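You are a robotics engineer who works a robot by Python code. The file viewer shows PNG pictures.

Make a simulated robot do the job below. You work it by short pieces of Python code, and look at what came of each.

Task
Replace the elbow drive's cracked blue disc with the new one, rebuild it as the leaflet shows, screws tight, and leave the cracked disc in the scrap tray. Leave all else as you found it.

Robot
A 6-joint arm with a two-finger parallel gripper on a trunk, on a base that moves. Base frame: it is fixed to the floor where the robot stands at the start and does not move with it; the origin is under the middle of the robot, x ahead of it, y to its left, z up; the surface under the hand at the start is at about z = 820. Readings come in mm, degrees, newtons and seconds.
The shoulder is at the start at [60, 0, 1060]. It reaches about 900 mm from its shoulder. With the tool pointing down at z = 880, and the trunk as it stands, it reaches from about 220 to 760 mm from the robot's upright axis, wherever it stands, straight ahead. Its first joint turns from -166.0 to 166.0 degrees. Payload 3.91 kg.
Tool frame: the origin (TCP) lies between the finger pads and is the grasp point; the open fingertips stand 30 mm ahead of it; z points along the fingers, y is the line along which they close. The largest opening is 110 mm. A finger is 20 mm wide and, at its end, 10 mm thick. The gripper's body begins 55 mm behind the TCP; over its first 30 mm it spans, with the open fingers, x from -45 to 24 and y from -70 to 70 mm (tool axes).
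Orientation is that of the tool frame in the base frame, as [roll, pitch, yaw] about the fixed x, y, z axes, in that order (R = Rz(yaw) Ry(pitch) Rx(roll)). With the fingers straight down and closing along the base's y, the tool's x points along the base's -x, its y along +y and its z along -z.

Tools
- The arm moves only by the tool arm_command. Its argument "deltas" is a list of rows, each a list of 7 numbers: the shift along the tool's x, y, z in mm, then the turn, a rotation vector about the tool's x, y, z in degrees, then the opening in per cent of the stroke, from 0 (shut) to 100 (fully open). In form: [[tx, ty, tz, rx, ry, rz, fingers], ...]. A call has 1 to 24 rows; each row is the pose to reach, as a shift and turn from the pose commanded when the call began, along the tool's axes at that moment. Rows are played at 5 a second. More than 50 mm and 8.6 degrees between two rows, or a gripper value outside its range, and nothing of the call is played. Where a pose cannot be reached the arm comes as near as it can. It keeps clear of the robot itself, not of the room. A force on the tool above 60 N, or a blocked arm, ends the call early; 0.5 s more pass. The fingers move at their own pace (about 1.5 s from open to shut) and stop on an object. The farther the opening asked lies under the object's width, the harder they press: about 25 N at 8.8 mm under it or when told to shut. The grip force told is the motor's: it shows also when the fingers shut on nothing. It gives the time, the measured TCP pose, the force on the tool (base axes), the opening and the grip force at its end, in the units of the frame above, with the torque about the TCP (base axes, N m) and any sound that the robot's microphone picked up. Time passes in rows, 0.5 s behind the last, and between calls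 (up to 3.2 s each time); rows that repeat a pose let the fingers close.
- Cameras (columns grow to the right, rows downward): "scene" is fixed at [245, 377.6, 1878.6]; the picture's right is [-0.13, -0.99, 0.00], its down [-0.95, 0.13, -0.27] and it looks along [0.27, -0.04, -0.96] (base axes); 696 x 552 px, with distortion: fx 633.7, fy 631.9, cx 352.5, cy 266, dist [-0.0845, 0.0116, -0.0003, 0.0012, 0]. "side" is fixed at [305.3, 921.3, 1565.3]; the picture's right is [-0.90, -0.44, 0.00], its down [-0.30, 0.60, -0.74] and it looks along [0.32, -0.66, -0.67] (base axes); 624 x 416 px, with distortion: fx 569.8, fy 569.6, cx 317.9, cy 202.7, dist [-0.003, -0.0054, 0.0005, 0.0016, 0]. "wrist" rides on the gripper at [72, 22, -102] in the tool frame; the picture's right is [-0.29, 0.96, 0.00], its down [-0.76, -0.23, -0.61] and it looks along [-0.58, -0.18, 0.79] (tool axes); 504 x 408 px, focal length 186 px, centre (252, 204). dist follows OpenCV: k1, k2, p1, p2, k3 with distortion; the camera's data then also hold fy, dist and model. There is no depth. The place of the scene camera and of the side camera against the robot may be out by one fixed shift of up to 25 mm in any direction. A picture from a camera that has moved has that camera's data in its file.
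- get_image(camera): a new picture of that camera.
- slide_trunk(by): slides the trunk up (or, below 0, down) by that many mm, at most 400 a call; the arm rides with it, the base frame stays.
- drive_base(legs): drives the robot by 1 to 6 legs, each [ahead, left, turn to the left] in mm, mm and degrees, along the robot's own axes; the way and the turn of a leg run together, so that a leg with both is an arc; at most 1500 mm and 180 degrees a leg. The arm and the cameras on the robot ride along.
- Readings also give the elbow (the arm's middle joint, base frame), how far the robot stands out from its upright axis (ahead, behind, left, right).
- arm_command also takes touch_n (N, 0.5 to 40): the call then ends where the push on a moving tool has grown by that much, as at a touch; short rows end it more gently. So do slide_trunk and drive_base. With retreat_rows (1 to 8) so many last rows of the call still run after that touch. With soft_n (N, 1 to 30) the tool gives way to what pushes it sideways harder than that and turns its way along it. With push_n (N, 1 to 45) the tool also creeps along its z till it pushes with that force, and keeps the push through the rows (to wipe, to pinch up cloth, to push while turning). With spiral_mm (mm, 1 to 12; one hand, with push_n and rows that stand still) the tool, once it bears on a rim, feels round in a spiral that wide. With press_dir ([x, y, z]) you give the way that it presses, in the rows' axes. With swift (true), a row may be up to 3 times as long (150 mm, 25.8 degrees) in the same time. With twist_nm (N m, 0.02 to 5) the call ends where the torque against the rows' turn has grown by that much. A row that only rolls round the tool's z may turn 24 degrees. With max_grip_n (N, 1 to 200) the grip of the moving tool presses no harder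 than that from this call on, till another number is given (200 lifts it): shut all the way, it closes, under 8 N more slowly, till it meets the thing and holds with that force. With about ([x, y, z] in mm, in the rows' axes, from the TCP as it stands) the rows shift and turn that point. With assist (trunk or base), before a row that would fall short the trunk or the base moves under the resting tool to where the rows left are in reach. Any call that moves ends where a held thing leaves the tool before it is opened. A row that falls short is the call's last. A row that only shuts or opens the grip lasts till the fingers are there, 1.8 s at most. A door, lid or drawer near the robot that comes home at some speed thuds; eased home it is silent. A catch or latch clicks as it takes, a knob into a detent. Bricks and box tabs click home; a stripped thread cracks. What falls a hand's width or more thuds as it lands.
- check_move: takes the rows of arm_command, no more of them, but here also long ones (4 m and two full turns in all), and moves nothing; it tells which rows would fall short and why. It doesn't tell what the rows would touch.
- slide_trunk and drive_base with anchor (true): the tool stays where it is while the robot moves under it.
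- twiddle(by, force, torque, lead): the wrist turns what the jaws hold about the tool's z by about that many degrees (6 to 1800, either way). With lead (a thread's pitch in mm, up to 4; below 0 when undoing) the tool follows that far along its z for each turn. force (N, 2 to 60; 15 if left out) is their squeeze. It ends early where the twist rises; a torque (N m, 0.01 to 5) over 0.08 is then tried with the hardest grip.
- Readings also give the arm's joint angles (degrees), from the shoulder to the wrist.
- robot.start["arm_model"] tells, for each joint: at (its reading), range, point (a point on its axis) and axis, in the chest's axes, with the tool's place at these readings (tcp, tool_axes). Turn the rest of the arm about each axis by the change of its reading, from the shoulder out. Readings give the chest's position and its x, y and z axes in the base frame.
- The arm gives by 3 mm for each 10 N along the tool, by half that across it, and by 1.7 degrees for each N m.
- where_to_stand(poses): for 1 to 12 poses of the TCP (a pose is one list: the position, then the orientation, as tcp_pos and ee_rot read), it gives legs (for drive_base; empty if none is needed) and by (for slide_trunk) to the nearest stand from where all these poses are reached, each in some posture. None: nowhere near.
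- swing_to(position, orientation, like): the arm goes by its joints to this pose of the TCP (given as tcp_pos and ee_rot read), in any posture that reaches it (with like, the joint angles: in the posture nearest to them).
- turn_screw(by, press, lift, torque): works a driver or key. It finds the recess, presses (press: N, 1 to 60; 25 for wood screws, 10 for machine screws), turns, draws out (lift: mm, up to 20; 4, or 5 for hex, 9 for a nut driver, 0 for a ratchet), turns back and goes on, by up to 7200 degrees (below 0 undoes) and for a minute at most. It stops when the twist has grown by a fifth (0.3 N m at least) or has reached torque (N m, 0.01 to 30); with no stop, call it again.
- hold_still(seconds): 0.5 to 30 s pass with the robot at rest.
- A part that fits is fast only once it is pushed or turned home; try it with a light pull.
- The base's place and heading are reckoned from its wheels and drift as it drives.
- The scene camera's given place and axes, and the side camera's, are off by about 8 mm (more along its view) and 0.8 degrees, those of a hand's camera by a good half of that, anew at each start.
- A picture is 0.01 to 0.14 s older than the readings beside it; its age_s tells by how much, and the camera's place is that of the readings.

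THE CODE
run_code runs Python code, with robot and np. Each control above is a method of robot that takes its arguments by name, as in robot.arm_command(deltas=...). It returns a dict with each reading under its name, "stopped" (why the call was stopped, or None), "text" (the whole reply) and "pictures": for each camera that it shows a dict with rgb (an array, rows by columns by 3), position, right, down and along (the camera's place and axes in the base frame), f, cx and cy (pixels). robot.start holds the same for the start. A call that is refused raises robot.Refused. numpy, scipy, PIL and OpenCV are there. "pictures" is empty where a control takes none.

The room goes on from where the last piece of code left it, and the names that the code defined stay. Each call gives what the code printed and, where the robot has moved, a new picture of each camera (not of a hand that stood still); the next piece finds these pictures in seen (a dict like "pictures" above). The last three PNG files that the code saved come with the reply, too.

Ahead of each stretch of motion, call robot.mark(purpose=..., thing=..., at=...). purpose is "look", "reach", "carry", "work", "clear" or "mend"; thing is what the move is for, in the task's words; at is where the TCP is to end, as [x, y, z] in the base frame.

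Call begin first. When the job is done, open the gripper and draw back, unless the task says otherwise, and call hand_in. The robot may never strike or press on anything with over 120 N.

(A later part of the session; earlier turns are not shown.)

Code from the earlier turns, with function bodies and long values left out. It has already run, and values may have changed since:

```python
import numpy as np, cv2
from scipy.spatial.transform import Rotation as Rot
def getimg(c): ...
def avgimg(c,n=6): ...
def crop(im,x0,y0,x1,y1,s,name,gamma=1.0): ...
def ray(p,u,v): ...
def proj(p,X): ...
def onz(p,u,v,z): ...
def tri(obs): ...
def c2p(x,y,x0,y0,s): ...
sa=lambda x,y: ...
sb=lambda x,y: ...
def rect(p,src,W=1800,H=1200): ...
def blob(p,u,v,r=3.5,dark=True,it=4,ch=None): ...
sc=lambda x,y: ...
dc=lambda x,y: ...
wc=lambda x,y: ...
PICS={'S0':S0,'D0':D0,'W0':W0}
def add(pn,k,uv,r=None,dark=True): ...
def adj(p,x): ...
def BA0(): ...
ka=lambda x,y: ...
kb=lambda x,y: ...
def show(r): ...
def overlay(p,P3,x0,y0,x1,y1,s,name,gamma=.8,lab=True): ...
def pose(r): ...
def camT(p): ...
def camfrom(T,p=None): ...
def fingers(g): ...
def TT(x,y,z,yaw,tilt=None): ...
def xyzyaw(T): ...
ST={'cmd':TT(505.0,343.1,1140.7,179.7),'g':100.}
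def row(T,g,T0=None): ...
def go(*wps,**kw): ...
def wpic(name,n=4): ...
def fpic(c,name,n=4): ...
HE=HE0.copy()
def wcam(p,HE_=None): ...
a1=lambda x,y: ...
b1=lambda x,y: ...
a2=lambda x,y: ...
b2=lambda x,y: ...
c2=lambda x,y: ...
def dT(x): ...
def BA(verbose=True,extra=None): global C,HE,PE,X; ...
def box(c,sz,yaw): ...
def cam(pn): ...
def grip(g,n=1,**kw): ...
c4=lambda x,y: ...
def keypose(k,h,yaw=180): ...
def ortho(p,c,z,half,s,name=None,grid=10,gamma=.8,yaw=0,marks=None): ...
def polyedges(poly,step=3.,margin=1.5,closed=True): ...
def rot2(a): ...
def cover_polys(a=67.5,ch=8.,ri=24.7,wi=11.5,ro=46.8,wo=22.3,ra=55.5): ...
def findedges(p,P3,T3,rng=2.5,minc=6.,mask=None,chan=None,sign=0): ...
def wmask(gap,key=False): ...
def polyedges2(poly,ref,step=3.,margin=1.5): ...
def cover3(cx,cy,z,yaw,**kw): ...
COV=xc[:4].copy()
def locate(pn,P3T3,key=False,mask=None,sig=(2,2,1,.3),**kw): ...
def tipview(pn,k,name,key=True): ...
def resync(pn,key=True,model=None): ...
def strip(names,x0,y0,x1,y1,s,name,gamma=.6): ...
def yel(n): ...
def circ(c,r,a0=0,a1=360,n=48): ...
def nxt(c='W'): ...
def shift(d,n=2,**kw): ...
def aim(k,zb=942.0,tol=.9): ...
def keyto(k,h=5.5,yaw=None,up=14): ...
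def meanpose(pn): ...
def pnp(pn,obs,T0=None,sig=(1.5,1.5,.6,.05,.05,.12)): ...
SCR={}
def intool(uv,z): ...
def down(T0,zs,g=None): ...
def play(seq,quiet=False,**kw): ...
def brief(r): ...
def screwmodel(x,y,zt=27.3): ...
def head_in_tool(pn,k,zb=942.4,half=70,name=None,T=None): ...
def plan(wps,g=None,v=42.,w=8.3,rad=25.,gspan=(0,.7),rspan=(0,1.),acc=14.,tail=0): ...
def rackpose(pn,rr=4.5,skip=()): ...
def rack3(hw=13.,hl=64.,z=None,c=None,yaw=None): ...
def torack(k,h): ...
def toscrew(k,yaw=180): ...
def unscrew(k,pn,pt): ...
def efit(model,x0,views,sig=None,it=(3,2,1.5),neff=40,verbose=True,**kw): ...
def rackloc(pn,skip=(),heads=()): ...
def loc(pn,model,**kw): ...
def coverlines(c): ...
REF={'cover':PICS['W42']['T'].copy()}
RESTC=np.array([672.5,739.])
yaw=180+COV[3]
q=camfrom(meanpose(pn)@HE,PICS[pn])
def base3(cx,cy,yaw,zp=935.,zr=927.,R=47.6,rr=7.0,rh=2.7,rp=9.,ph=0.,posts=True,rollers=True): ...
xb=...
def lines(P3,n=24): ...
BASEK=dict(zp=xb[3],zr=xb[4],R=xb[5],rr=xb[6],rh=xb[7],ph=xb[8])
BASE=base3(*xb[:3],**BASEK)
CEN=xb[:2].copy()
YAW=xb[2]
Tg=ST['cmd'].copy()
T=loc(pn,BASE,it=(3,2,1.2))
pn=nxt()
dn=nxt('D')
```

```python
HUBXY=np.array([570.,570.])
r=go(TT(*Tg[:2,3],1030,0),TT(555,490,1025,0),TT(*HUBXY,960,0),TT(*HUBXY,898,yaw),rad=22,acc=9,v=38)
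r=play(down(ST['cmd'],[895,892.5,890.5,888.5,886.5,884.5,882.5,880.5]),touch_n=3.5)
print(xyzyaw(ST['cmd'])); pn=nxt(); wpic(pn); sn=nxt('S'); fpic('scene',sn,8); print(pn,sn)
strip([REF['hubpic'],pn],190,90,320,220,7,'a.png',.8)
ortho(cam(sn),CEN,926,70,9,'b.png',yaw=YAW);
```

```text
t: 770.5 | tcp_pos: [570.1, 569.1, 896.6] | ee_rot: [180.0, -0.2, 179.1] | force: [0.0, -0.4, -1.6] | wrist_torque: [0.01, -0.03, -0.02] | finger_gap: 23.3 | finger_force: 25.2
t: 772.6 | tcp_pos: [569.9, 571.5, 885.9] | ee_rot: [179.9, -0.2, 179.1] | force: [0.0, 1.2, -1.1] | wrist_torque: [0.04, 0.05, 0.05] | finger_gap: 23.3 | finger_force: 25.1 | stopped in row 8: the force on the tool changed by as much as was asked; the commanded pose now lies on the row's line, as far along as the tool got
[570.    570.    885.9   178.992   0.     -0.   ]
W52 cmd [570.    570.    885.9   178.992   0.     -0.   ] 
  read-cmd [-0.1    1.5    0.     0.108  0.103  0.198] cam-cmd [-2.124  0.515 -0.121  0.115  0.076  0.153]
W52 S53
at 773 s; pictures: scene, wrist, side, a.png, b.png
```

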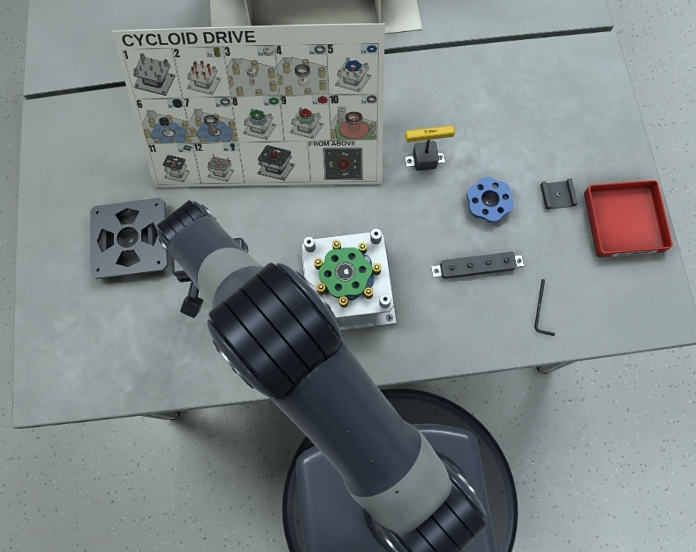

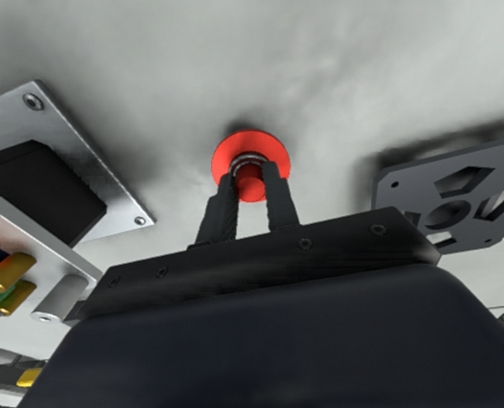

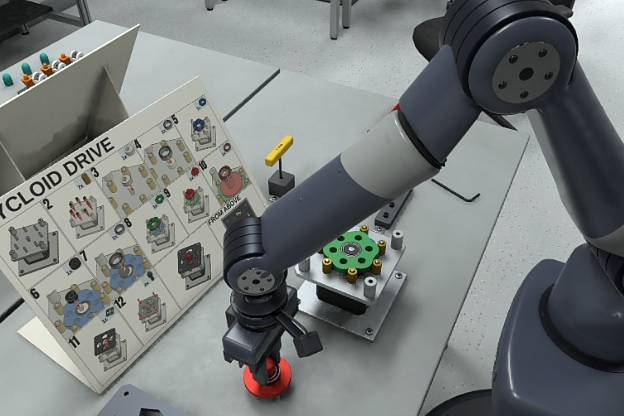

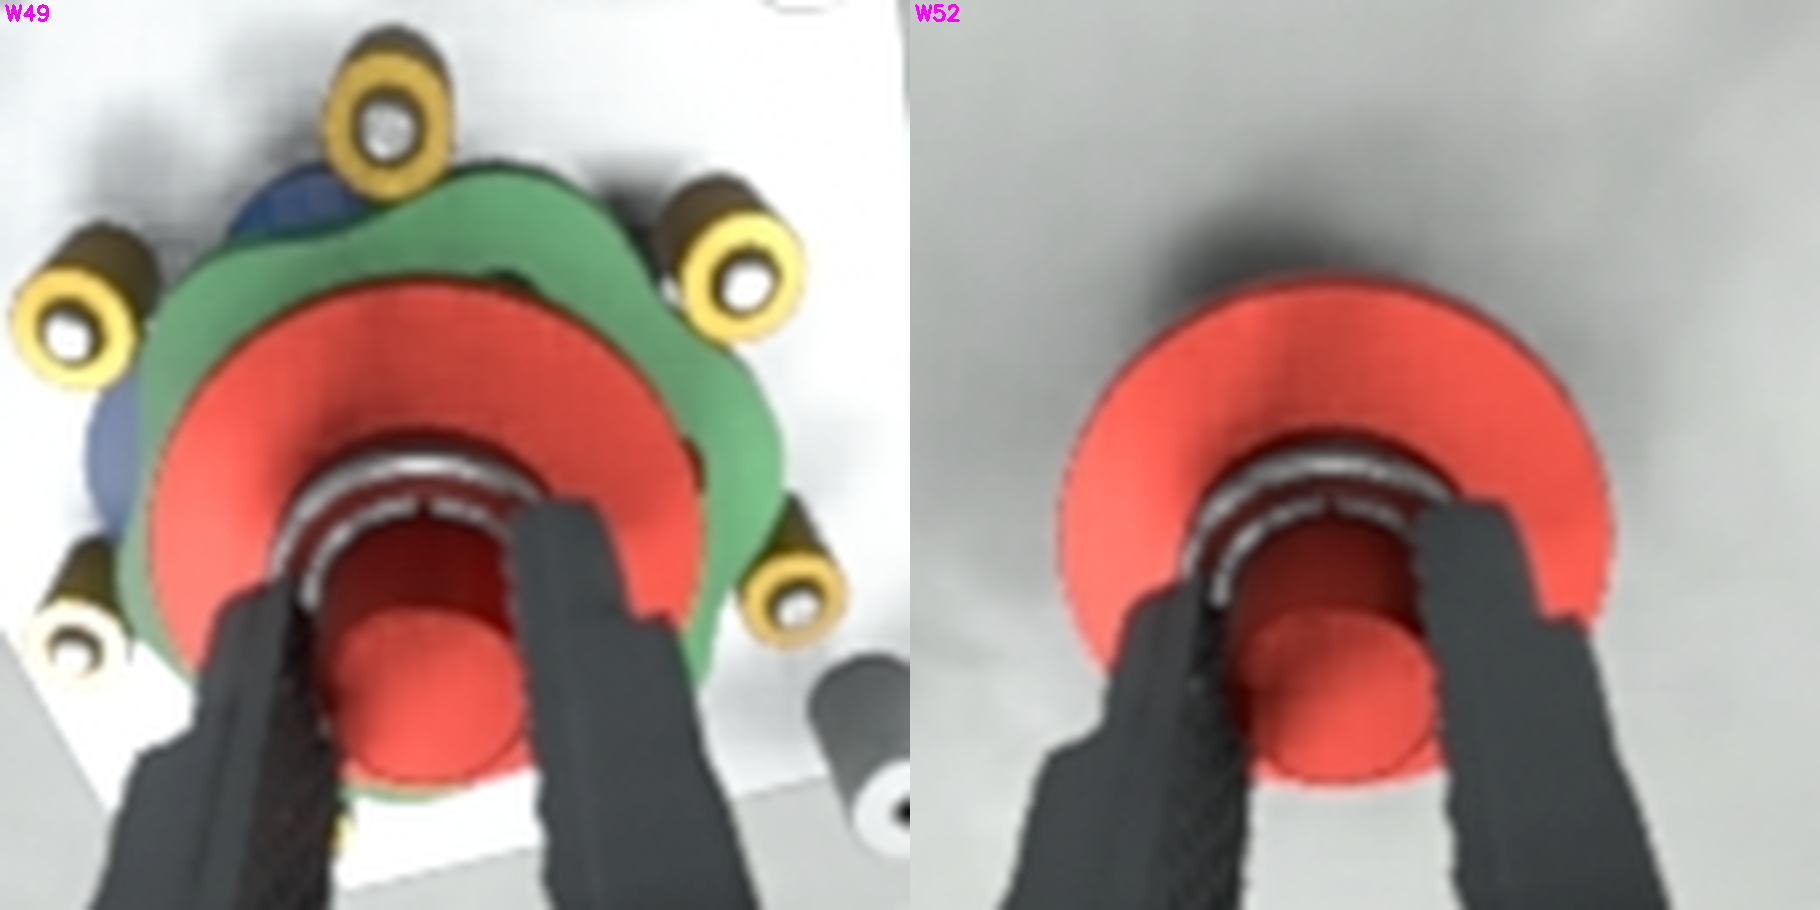

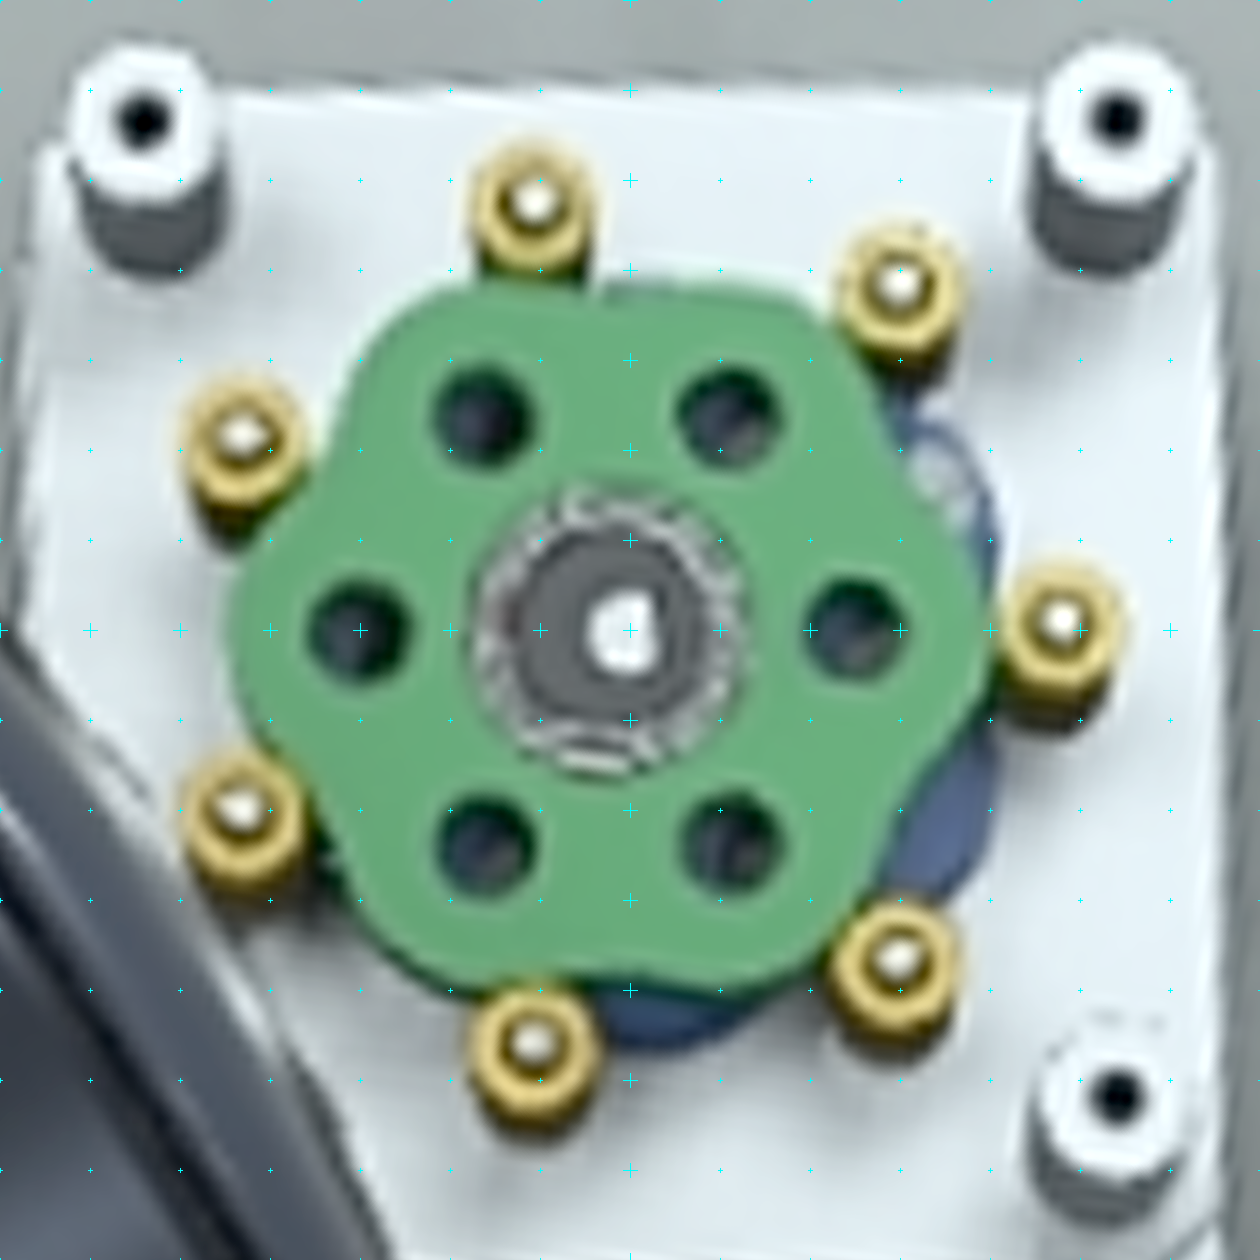

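```python
REF['hubrest']=ST['cmd'].copy(); fpic('side','D53',8)
def cyc(t,R=48.,rr=7.3,e=2.5,N=7):
    # lobe tip on the +x axis at t=0
    x=R*np.cos(t)+e*np.cos(N*t); y=R*np.sin(t)+e*np.sin(N*t)
    dx=-R*np.sin(t)-e*N*np.sin(N*t); dy=R*np.cos(t)+e*N*np.cos(N*t); n=np.hypot(dx,dy)
    return np.c_[x-rr*dy/n,y+rr*dx/n],np.c_[dx/n,dy/n]
def disc3(cx,cy,z,a,hole_off=0.,rr=7.3,e=2.5,rh=5.7,Rh=27.5,rb=15.3,outline=True,holes=True,bore=True):
    E=[]
    if outline:
        p_,t_=cyc(np.linspace(0,2*np.pi,120,endpoint=False),rr=rr,e=e); E.append((np.c_[p_@rot2(a).T+[cx,cy],np.full(120,z)],np.c_[t_@rot2(a).T,np.zeros(120)]))
    if holes:
        for i in range(6):
            b=np.radians(a+hole_off+60*i); E.append(circ([cx+Rh*np.cos(b),cy+Rh*np.sin(b),z],rh,0,345,24))
    if bore: E.append(circ([cx,cy,z],rb,0,352.5,48))
    return np.vstack([e_[0] for e_ in E]),np.vstack([e_[1] for e_ in E])
def dlines(P3): return {'o':np.vstack([P3[:120],P3[:1]]),**lines(P3[120:264]),'b':np.vstack([P3[264:],P3[264:265]])}
xg=efit(lambda x:disc3(*x[:4],rr=x[4],e=x[5],rh=x[6],Rh=x[7],rb=x[8]),[CEN[0],CEN[1]+2.5,926,YAW+90,7.7,2.5,5.7,27.5,15.3],[(cam('S53'),None),(cam('D53'),None)],it=(1.5,1.2,1)); print(xg, 'ecc',rot2(-YAW)@(xg[:2]-CEN))
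xn=efit(lambda x:disc3(*x[:4],hole_off=x[9],rr=x[4],e=x[5],rh=x[6],Rh=x[7],rb=x[8]),[652.8,93.8,844.2,-1,7.7,2.5,5.7,27.5,15.3,30],[(cam('S53'),None),(cam('D0'),None),(cam('W4'),None)],it=(2,1.5,1.2,1)); print(xn)
overlay(cam('S0'),dlines(disc3(*xn[:4],hole_off=xn[9],rr=xn[4],e=xn[5],rh=xn[6],Rh=xn[7],rb=xn[8])[0]),460,170,520,230,14,'b.png')
ROL=np.array([CEN+48*np.array([np.cos(a),np.sin(a)]) for a in np.radians(YAW-90+np.arange(7)*360/7)])
def graspsearch(c,a,rr,opening=4.,W=10.):
    P_=cyc(np.linspace(0,2*np.pi,1440,endpoint=False),rr=rr)[0]@rot2(a).T
    out=[]
    for th in np.arange(0,180,1.):
        u=np.array([np.cos(np.radians(th)),np.sin(np.radians(th))]); v=np.array([-u[1],u[0]])
        pu,pv=P_@u,P_@v; ru,rv=(ROL-c)@u,(ROL-c)@v
        for s in np.arange(-16,16.1,.5):
            m=np.abs(pv-s)<=9.3; i1=np.argmax(np.where(m,pu,-99)); i2=np.argmin(np.where(m,pu,99))
            cl=99
            for lo,hi in((pu[i1],pu[i1]+10+opening),(pu[i2]-10-opening,pu[i2])):
                du=np.maximum(0,np.maximum(lo-ru,ru-hi)); dv=np.maximum(0,np.abs(rv-s)-W); cl=min(cl,np.hypot(du,dv).min()-7)
            out.append((cl,th,s,pv[i1],pv[i2],pu[i1],pu[i2]))
    return np.array(out)
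G=graspsearch(xg[:2],xg[3],xg[4])
good=G[(G[:,0]>.8)]
print('clear th s v1 v2 u1 u2')
for th in np.unique(good[:,1]):
    g=good[good[:,1]==th]; print(g[np.argmax(g[:,0])])
```

```text
efit n [310, 287] med px [0.1, 0.12]
[532.274 367.451 926.008  89.14    7.875   2.375   5.708  27.387  14.928] ecc [-0.205  2.503]
  efit n [312, 309, 308] med px [0.12, 0.08, 0.32]
[653.037  93.291 843.133  -1.062   7.82    2.269   5.389  27.426  15.781  29.915]
clear th s v1 v2 u1 u2
[  2.379   0.    -12.5   -12.789 -12.125  39.057 -39.432]
[  1.67    1.    -12.5   -13.13  -11.781  38.831 -39.641]
[  0.958   2.    -12.5   -13.469 -11.437  38.599 -39.844]
[  1.363  22.      7.5     3.149  -1.795  42.428 -42.375]
[  2.172  23.      7.5     2.798  -1.632  42.479 -42.446]
[  2.978  24.      7.5     2.252  -1.667  42.523 -42.512]
[  3.685  25.      8.      1.901  -1.119  42.558 -42.544]
[  2.925  26.      8.      1.354  -1.158  42.587 -42.585]
[  2.086  27.      8.      1.003  -1.003  42.607 -42.607]
[  1.243  28.      8.      0.455  -0.455  42.62  -42.62 ]
[  1.063  47.    -12.     -7.752  -2.803  41.405 -38.522]
[  1.918  48.    -12.     -8.101  -2.796  41.266 -38.293]
[  2.772  49.    -12.     -8.634  -2.829  41.12  -38.076]
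[  3.123  50.    -11.5    -8.982  -2.346  40.966 -38.059]
[  2.733  51.    -11.5    -9.33   -2.245  40.806 -37.923]
[  2.035  52.    -11.5    -9.858  -2.369  40.638 -37.755]
[  1.329  53.    -11.5   -10.205 -14.336  40.464 -37.802]
[  0.961  73.      9.      7.069  -0.238  41.627 -40.311]
[  1.68   74.      9.      6.53   -0.297  41.746 -40.6  ]
[  2.397  75.      9.      6.18   -0.21   41.857 -40.826]
[  3.155  76.      9.      5.831  -0.294  41.961 -41.097]
[  3.174  77.      9.5     5.289   0.261  42.058 -41.149]
[  2.811  78.     10.      4.939   0.817  42.147 -41.194]
[  1.944  79.     10.      4.396   0.712  42.229 -41.447]
[  1.154  80.     10.5     4.045   1.268  42.303 -41.482]
[  1.225  98.    -10.5    -3.839  -1.302  42.322 -41.529]
[  2.095  99.    -10.5    -4.383  -1.247  42.25  -41.336]
[  2.962 100.    -10.5    -4.733  -1.341  42.171 -41.076]
[  3.248 101.    -10.     -5.276  -0.784  42.084 -41.037]
[  2.988 102.     -9.5    -5.626  -0.228  41.989 -40.99 ]
[  2.245 103.     -9.5    -5.976  -0.302  41.887 -40.714]
[  1.531 104.     -9.5    -6.516  -0.208  41.778 -40.486]
[  0.809 105.     -9.5    -6.866  -0.259  41.661 -40.193]
[  1.291 125.     11.     10.222  14.314  40.414 -37.872]
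[  2.076 126.     11.      9.875   1.786  40.59  -37.863]
[  2.859 127.     11.      9.529   1.869  40.76  -37.989]
[  3.145 128.     11.5     9.182   2.345  40.922 -38.01 ]
[  2.711 129.     12.      8.65    2.824  41.077 -38.026]
[  1.971 130.     12.      8.302   2.78   41.226 -38.239]
[  1.225 131.     12.      7.954   2.778  41.366 -38.466]
[  1.598 150.     -8.5    -0.444   0.444  42.622 -42.622]
[  2.437 151.     -8.5    -0.795   0.795  42.611 -42.611]
[  3.223 152.     -8.5    -1.342   0.754  42.593 -42.586]
[  3.634 153.     -8.     -1.693   1.107  42.567 -42.557]
[  2.843 154.     -8.     -2.24    1.265  42.533 -42.511]
[  2.016 155.     -8.     -2.591   1.232  42.492 -42.439]
[  1.189 156.     -8.     -2.942   1.206  42.443 -42.347]
[  0.952 176.     12.5    13.49   11.418  38.533 -39.9  ]
[  1.66  177.     12.5    13.151  11.762  38.767 -39.699]
[  2.389 178.     12.     12.81   12.105  38.994 -39.491]
[  3.152 179.     12.     12.468  12.447  39.216 -39.277]
at 773 s; pictures: b.png
```

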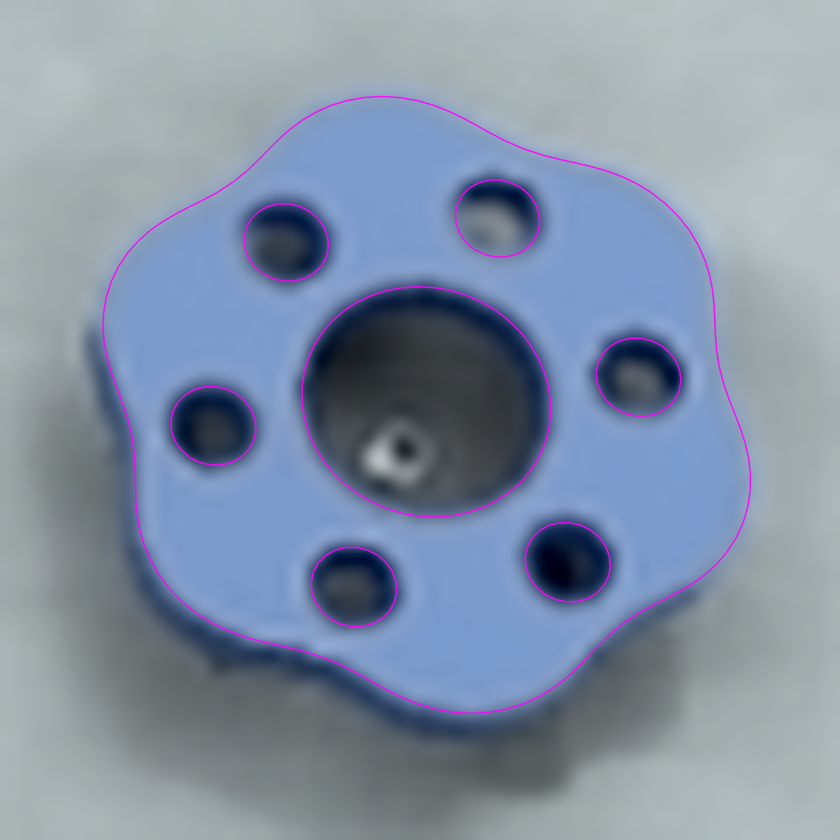

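```python
GD=np.array([xg[0],xg[1],926.0,xg[3]]); DK=dict(rr=7.85,e=2.4,rh=5.65,Rh=27.45,rb=15.3)
def grasp_pose(c,th,s,z,flip=False):
    v=np.array([-np.sin(np.radians(th)),np.cos(np.radians(th))]); return TT(*(c[:2]+s*v),z,th+90+(180 if flip else 0))
g_=G[(G[:,1]==152)&(G[:,2]==-7.5)]; print(g_)
GG=grasp_pose(GD,152.3,-7.3,947.6); print(xyzyaw(GG))
robot.mark(purpose='clear',thing='red output hub on the bench',at=[*HUBXY,930])
r=grip(33)
robot.mark(purpose='reach',thing='green disc',at=list(GG[:3,3]))
Th=GG.copy(); Th[2,3]=968
r=go(TT(*HUBXY,965,0),TT(550,480,1005,0),TT(*GG[:2,3],1005,0),Th,g=84.5,gspan=(.15,.7),rspan=(.12,.95),rad=22,acc=10)
pn=nxt(); wpic(pn); T=loc(pn,BASE,it=(4,3,2,1.2)); print(pn)
xx=efit(lambda x:disc3(x[0],x[1],GD[2],x[2],bore=False,**DK),GD[[0,1,3]],[(cam(pn),wmask(93))],it=(2,1.5,1)); print(xx,xx-GD[[0,1,3]])
fp={'f%d'%s:np.array([(GG@[x,s*y,30,1])[:3]*[1,1,0]+[0,0,927.7] for x,y in[(10,42.6),(10,56.5),(-10,56.5),(-10,42.6),(10,42.6)]]) for s in(1,-1)}
overlay(cam(pn),{**dlines(disc3(xx[0],xx[1],GD[2],xx[2],**DK)[0]),**fp},160,85,350,235,9,'a.png',.8)
ortho(cam(pn),GD[:2],926,25,20,'b.png',grid=5,yaw=YAW);
```

```text
[[  2.292 152.     -7.5    -1.342   1.342  42.593 -42.593]]
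[535.667 373.915 947.6   242.3     0.      0.   ]
t: 773.1 | tcp_pos: [569.4, 571.7, 886.1] | ee_rot: [180.0, -0.2, 179.1] | force: [-0.5, 0.4, -0.4] | mean force: [0.03, -0.35, -0.24] | wrist_torque: [-0.02, 0.01, -0.04] | finger_gap: 35.8 | finger_force: 0.1
t: 776.6 | tcp_pos: [535.1, 372.6, 966.3] | ee_rot: [179.6, 0.0, -117.5] | force: [0.0, 0.7, 0.0] | wrist_torque: [-0.01, 0.0, 0.01] | finger_gap: 92.9 | finger_force: 0.1
W54 cmd [535.667 373.915 968.    242.3     0.      0.   ] 
  read-cmd [-0.567 -1.315 -1.7    0.2    0.185  0.355] cam-cmd [ 0.043 -2.206 -0.228  0.015  0.097  0.237]
  efit n [211] med px [0.24]
  located W54 offset [ 0.229  0.154  0.744 -0.002]
  actual [535.635 372.308 967.78  242.505   0.14    0.296] minus cmd [-0.033 -1.606 -0.22   0.205  0.14   0.296]
W54
  efit n [263] med px [0.15]
[532.29  367.372  89.026] [ 0.016 -0.079 -0.114]
at 777 s; pictures: scene, wrist, side, a.png, b.png
```

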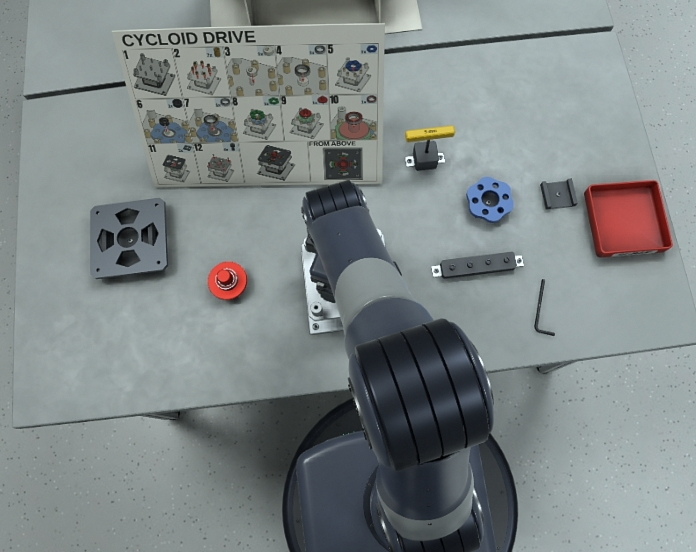

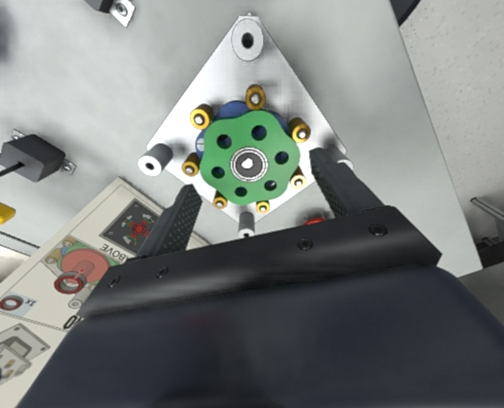

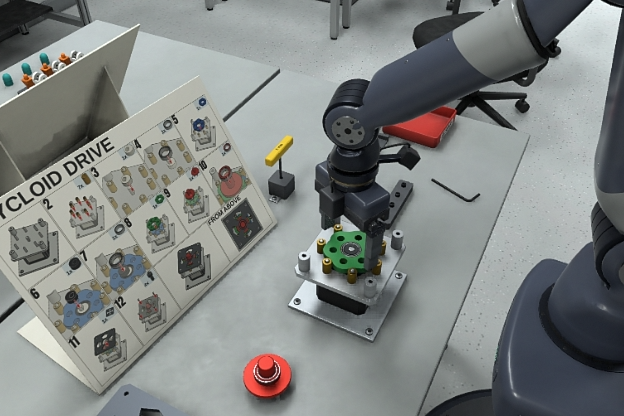

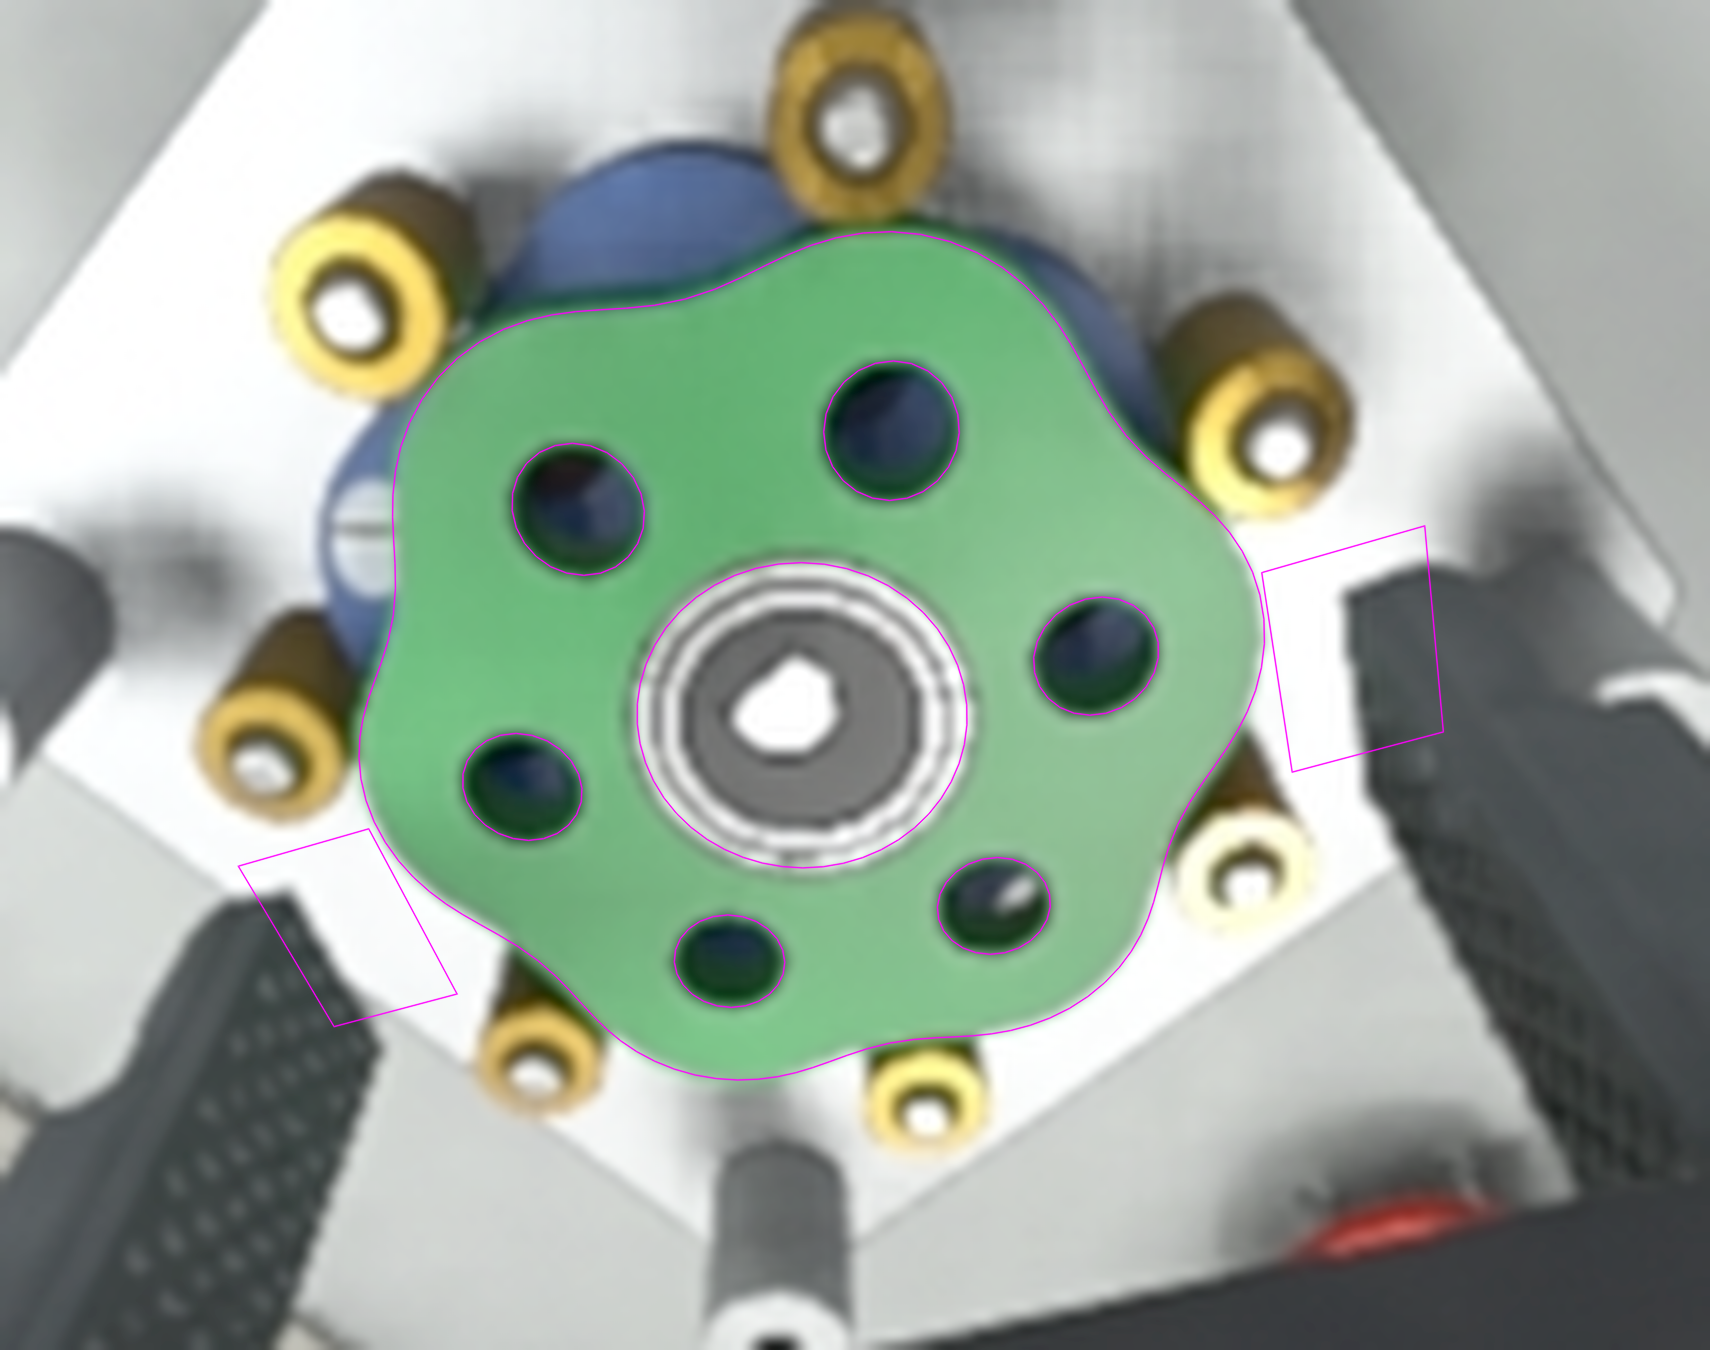

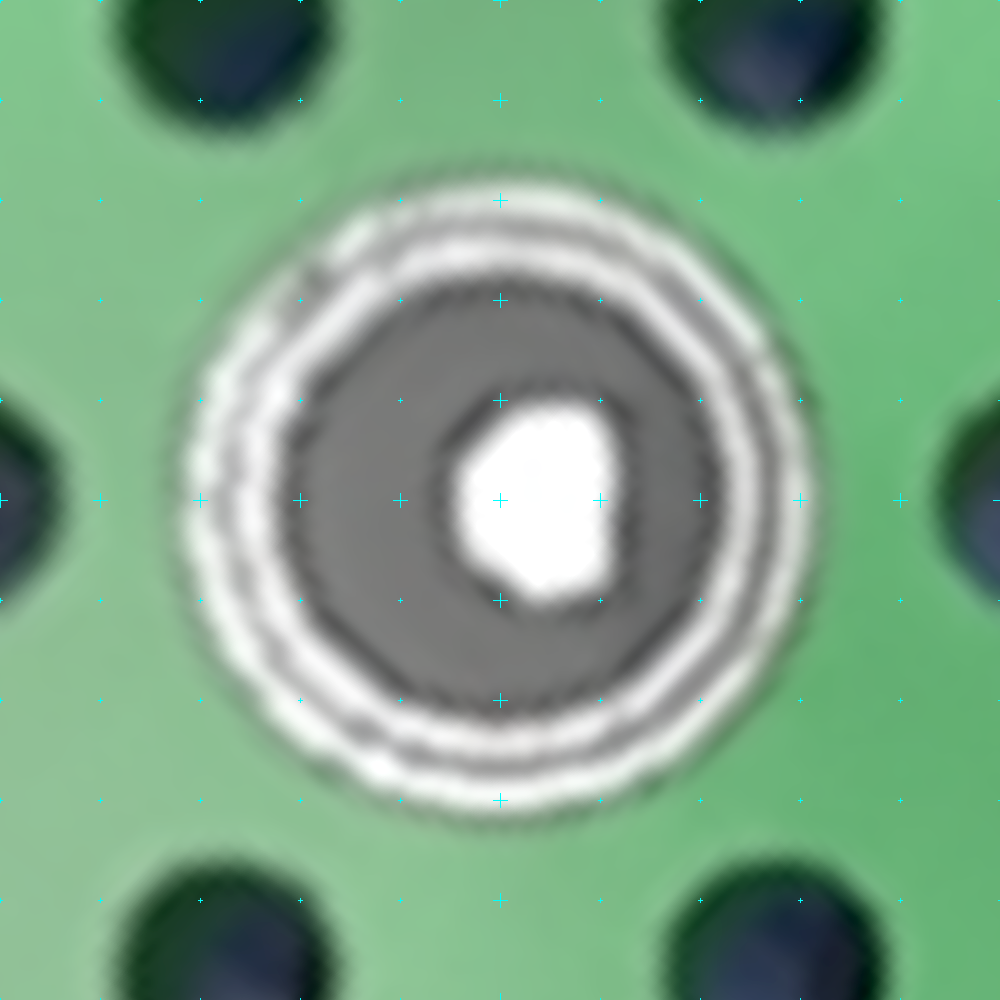

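```python
Tg=ST['cmd'].copy(); Tg[:2,3]+=[.1,.95]
r=play(down(Tg,[966,962.5,958,953.5,950,948.3,947.7]),touch_n=5)
pn=nxt(); wpic(pn); T=loc(pn,BASE,it=(3,2,1.2)); print(pn,'error in tool',(np.linalg.inv(T)@GG@[0,0,27,1])[:3])
```

```text
t: 778.3 | tcp_pos: [534.4, 375.0, 947.2] | ee_rot: [179.6, 0.0, -117.5] | force: [0.0, 0.0, 0.2] | wrist_torque: [-0.02, -0.03, -0.01] | finger_gap: 92.9 | finger_force: 0.0
W55 cmd [535.767 374.865 947.7   242.3     0.      0.   ] 
  read-cmd [-1.367  0.135 -0.5    0.2    0.185  0.355] cam-cmd [-0.21  -0.319 -0.679 -0.033  0.199  0.18 ]
  efit n [185] med px [0.25]
  located W55 offset [ 0.686 -0.786  1.075 -0.088]
  actual [535.664 373.987 948.185 242.395   0.192   0.267] minus cmd [-0.103 -0.878  0.485  0.095  0.192  0.267]
W55 error in tool [ 0.085 -0.193 27.585]
at 778 s; pictures: scene, wrist, side
```

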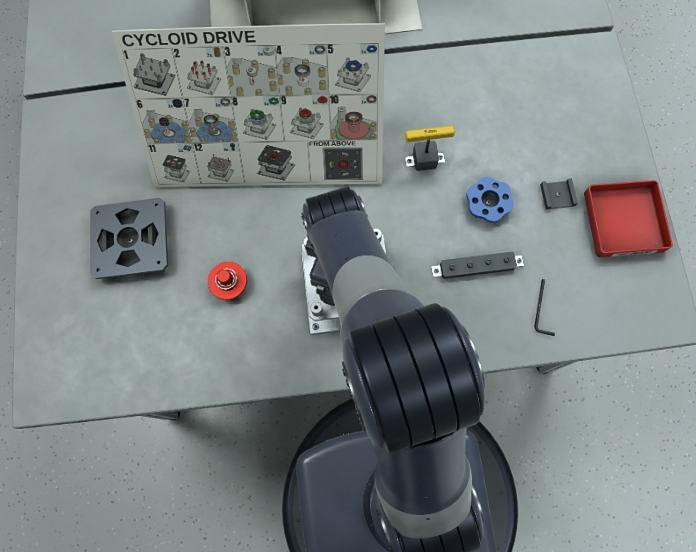

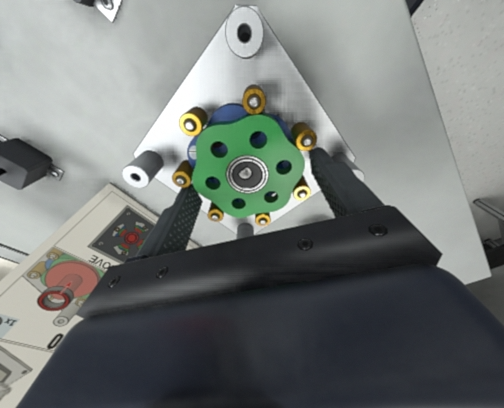

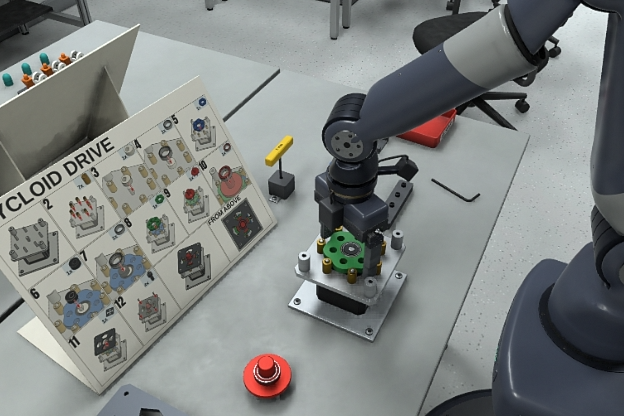

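```python
r=grip(0,2)
pn=nxt(); wpic(pn); T=loc(pn,BASE,it=(3,2,1.2)); REF['green']=T.copy(); REF['greenpic']=pn
def disc_in_tool(pn,x0,hole_off=0.,bore=False,it=(3,2,1.2),sig=(3,3,3,3,1,1)):
    p=PICS[pn]; hc=camfrom(HE,p); F=np.diag([1,-1,-1.])
    def model(x):
        P3,T3=disc3(0,0,0,x[3],hole_off=hole_off,bore=bore,**DK); R=Rot.from_rotvec(np.radians([x[4],x[5],0])).as_matrix()@F
        return P3@R.T+x[:3],T3@R.T
    x=efit(model,x0,[(hc,wmask(p['gap']))],sig=sig,it=it); print('  disc in tool',x); return x,model
xt,_=disc_in_tool(pn,[7.3,0,22,GD[3]-242.4+180,0,0]); REF['greent']=xt
robot.mark(purpose='carry',thing='green disc to the bench',at=[470,540,852])
r=play(down(Tg,[948.7,950.5,953,956,959.5,963,967]),touch_n=8)
pn=nxt(); wpic(pn); dn=nxt('D'); fpic('side',dn); print(pn,dn)
xt2,_=disc_in_tool(pn,xt)
strip([REF['greenpic'],pn],165,80,335,235,5,'a.png',.8); crop(PICS[dn]['rgb'],295,200,410,305,10,'b.png',.7)
```

```text
t: 779.8 | tcp_pos: [535.2, 374.4, 947.5] | ee_rot: [179.9, -0.1, -117.6] | force: [1.0, 0.3, 1.3] | mean force: [0.07, 0.03, 0.81] | wrist_torque: [0.02, 0.1, 0.0] | finger_gap: 84.3 | finger_force: 25.5
W56 cmd [535.767 374.865 947.7   242.3     0.      0.   ] 
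  read-cmd [-0.567 -0.465 -0.2    0.1   -0.042  0.135] cam-cmd [ 0.107 -0.658 -0.145 -0.053  0.075  0.125]
  efit n [172] med px [0.27]
  located W56 offset [-0.173 -0.194  0.825  0.01 ]
  actual [535.364 374.11  948.353 242.434   0.016   0.13 ] minus cmd [-0.404 -0.755  0.653  0.134  0.016  0.13 ]
  efit n [239] med px [0.13]
  disc in tool [ 7.607  0.326 21.638 26.329  0.631  0.343]
t: 782.1 | tcp_pos: [535.7, 373.7, 965.8] | ee_rot: [179.9, -0.1, -117.6] | force: [-0.6, 0.0, -0.4] | wrist_torque: [-0.01, 0.0, 0.03] | finger_gap: 84.5 | finger_force: 24.7
W57 cmd [535.767 374.865 967.    242.3     0.      0.   ] 
  read-cmd [-0.067 -1.165 -1.2    0.1   -0.042  0.135] cam-cmd [ 0.528 -0.743 -0.123 -0.061  0.032 -0.051]
W57 D58
  efit n [232] med px [0.15]
  disc in tool [ 7.547  0.26  21.946 26.524  0.386  0.206]
at 782 s; pictures: scene, wrist, side, a.png, b.png
```

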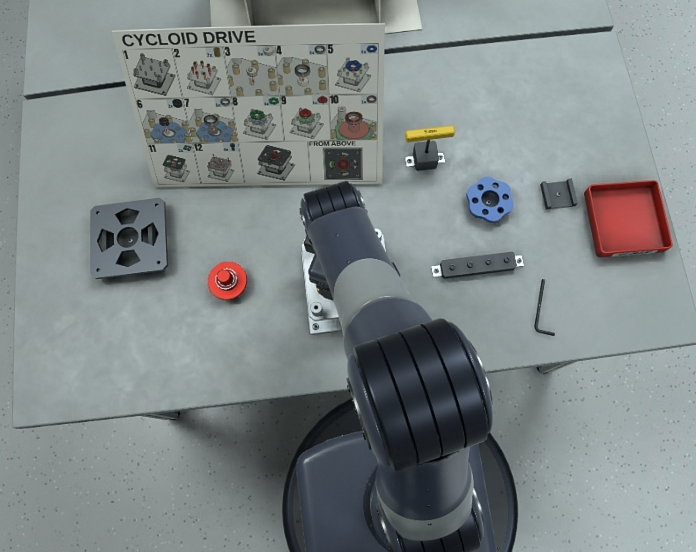

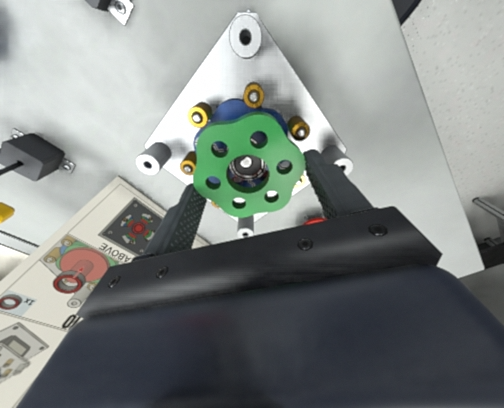

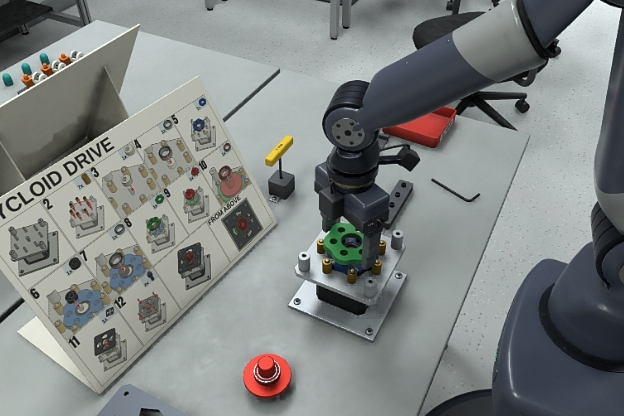

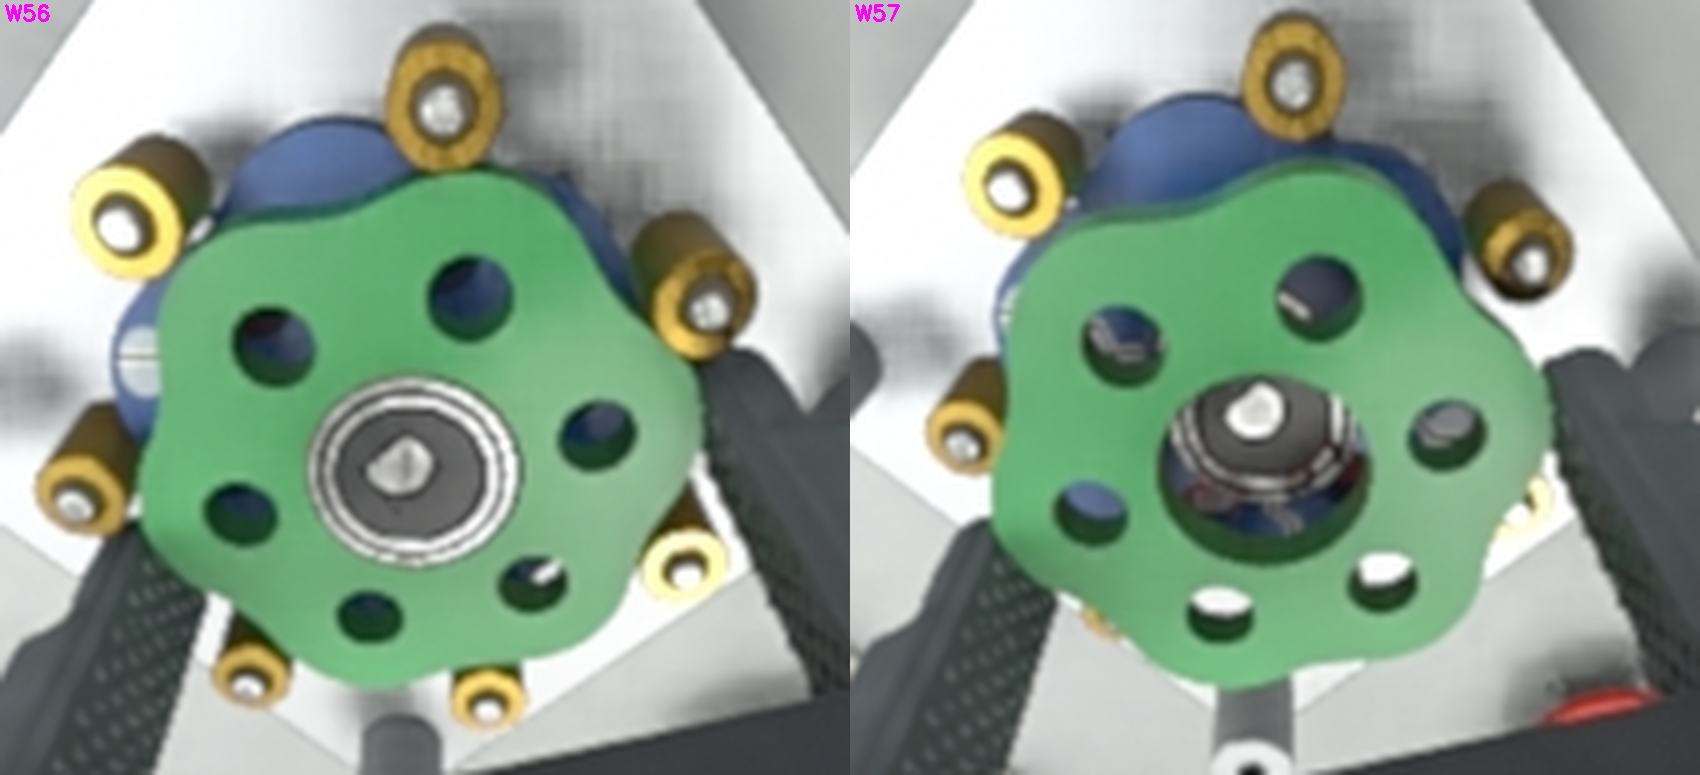

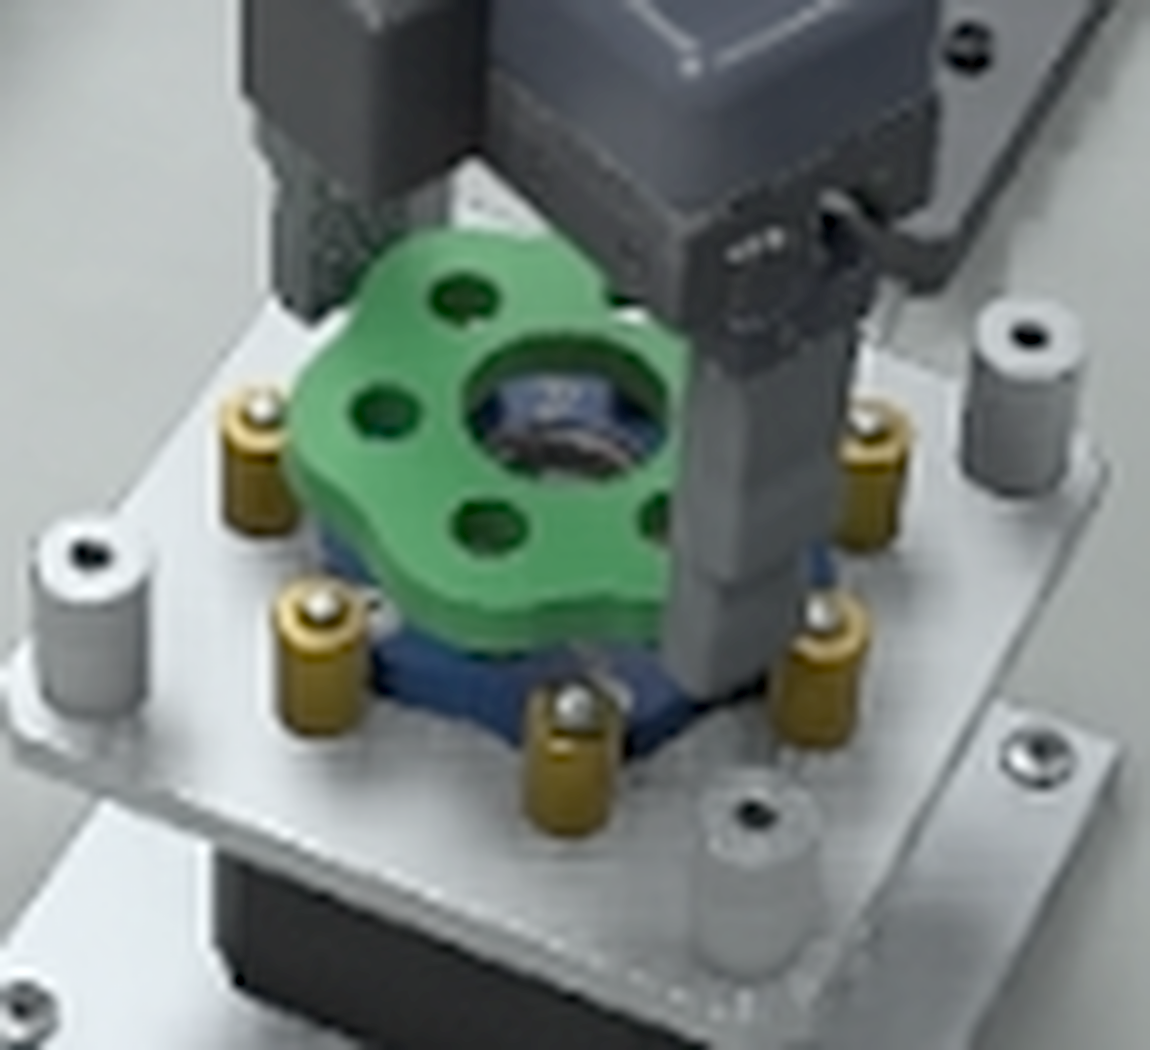

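```python
ortho(cam('S53'),np.array([610,-90.]),833.5,150,4,'a.png',grid=25)
ortho(cam('D0'),np.array([610,-90.]),833.5,150,4,'b.png',grid=25)
for a,b in [((588,186.5),(383.5,121.3)),((659.5,181),(405.5,96)),((671.5,249.5),(456.5,110.5)),((598.5,255.5),(438,137.5))]:
    print(tri([(cam('S53'),*a),(cam('D0'),*b)]))
```

```text
(array([647.494, -83.199, 850.402]), [0.21, 0.21])
(array([ 644.573, -222.573,  838.63 ]), [0.13, 0.13])
(array([ 514.253, -202.828,  846.155]), [1.71, 1.71])
(array([517.995, -65.75 , 858.617]), [0.8, 0.8])
at 782 s; pictures: a.png, b.png
```

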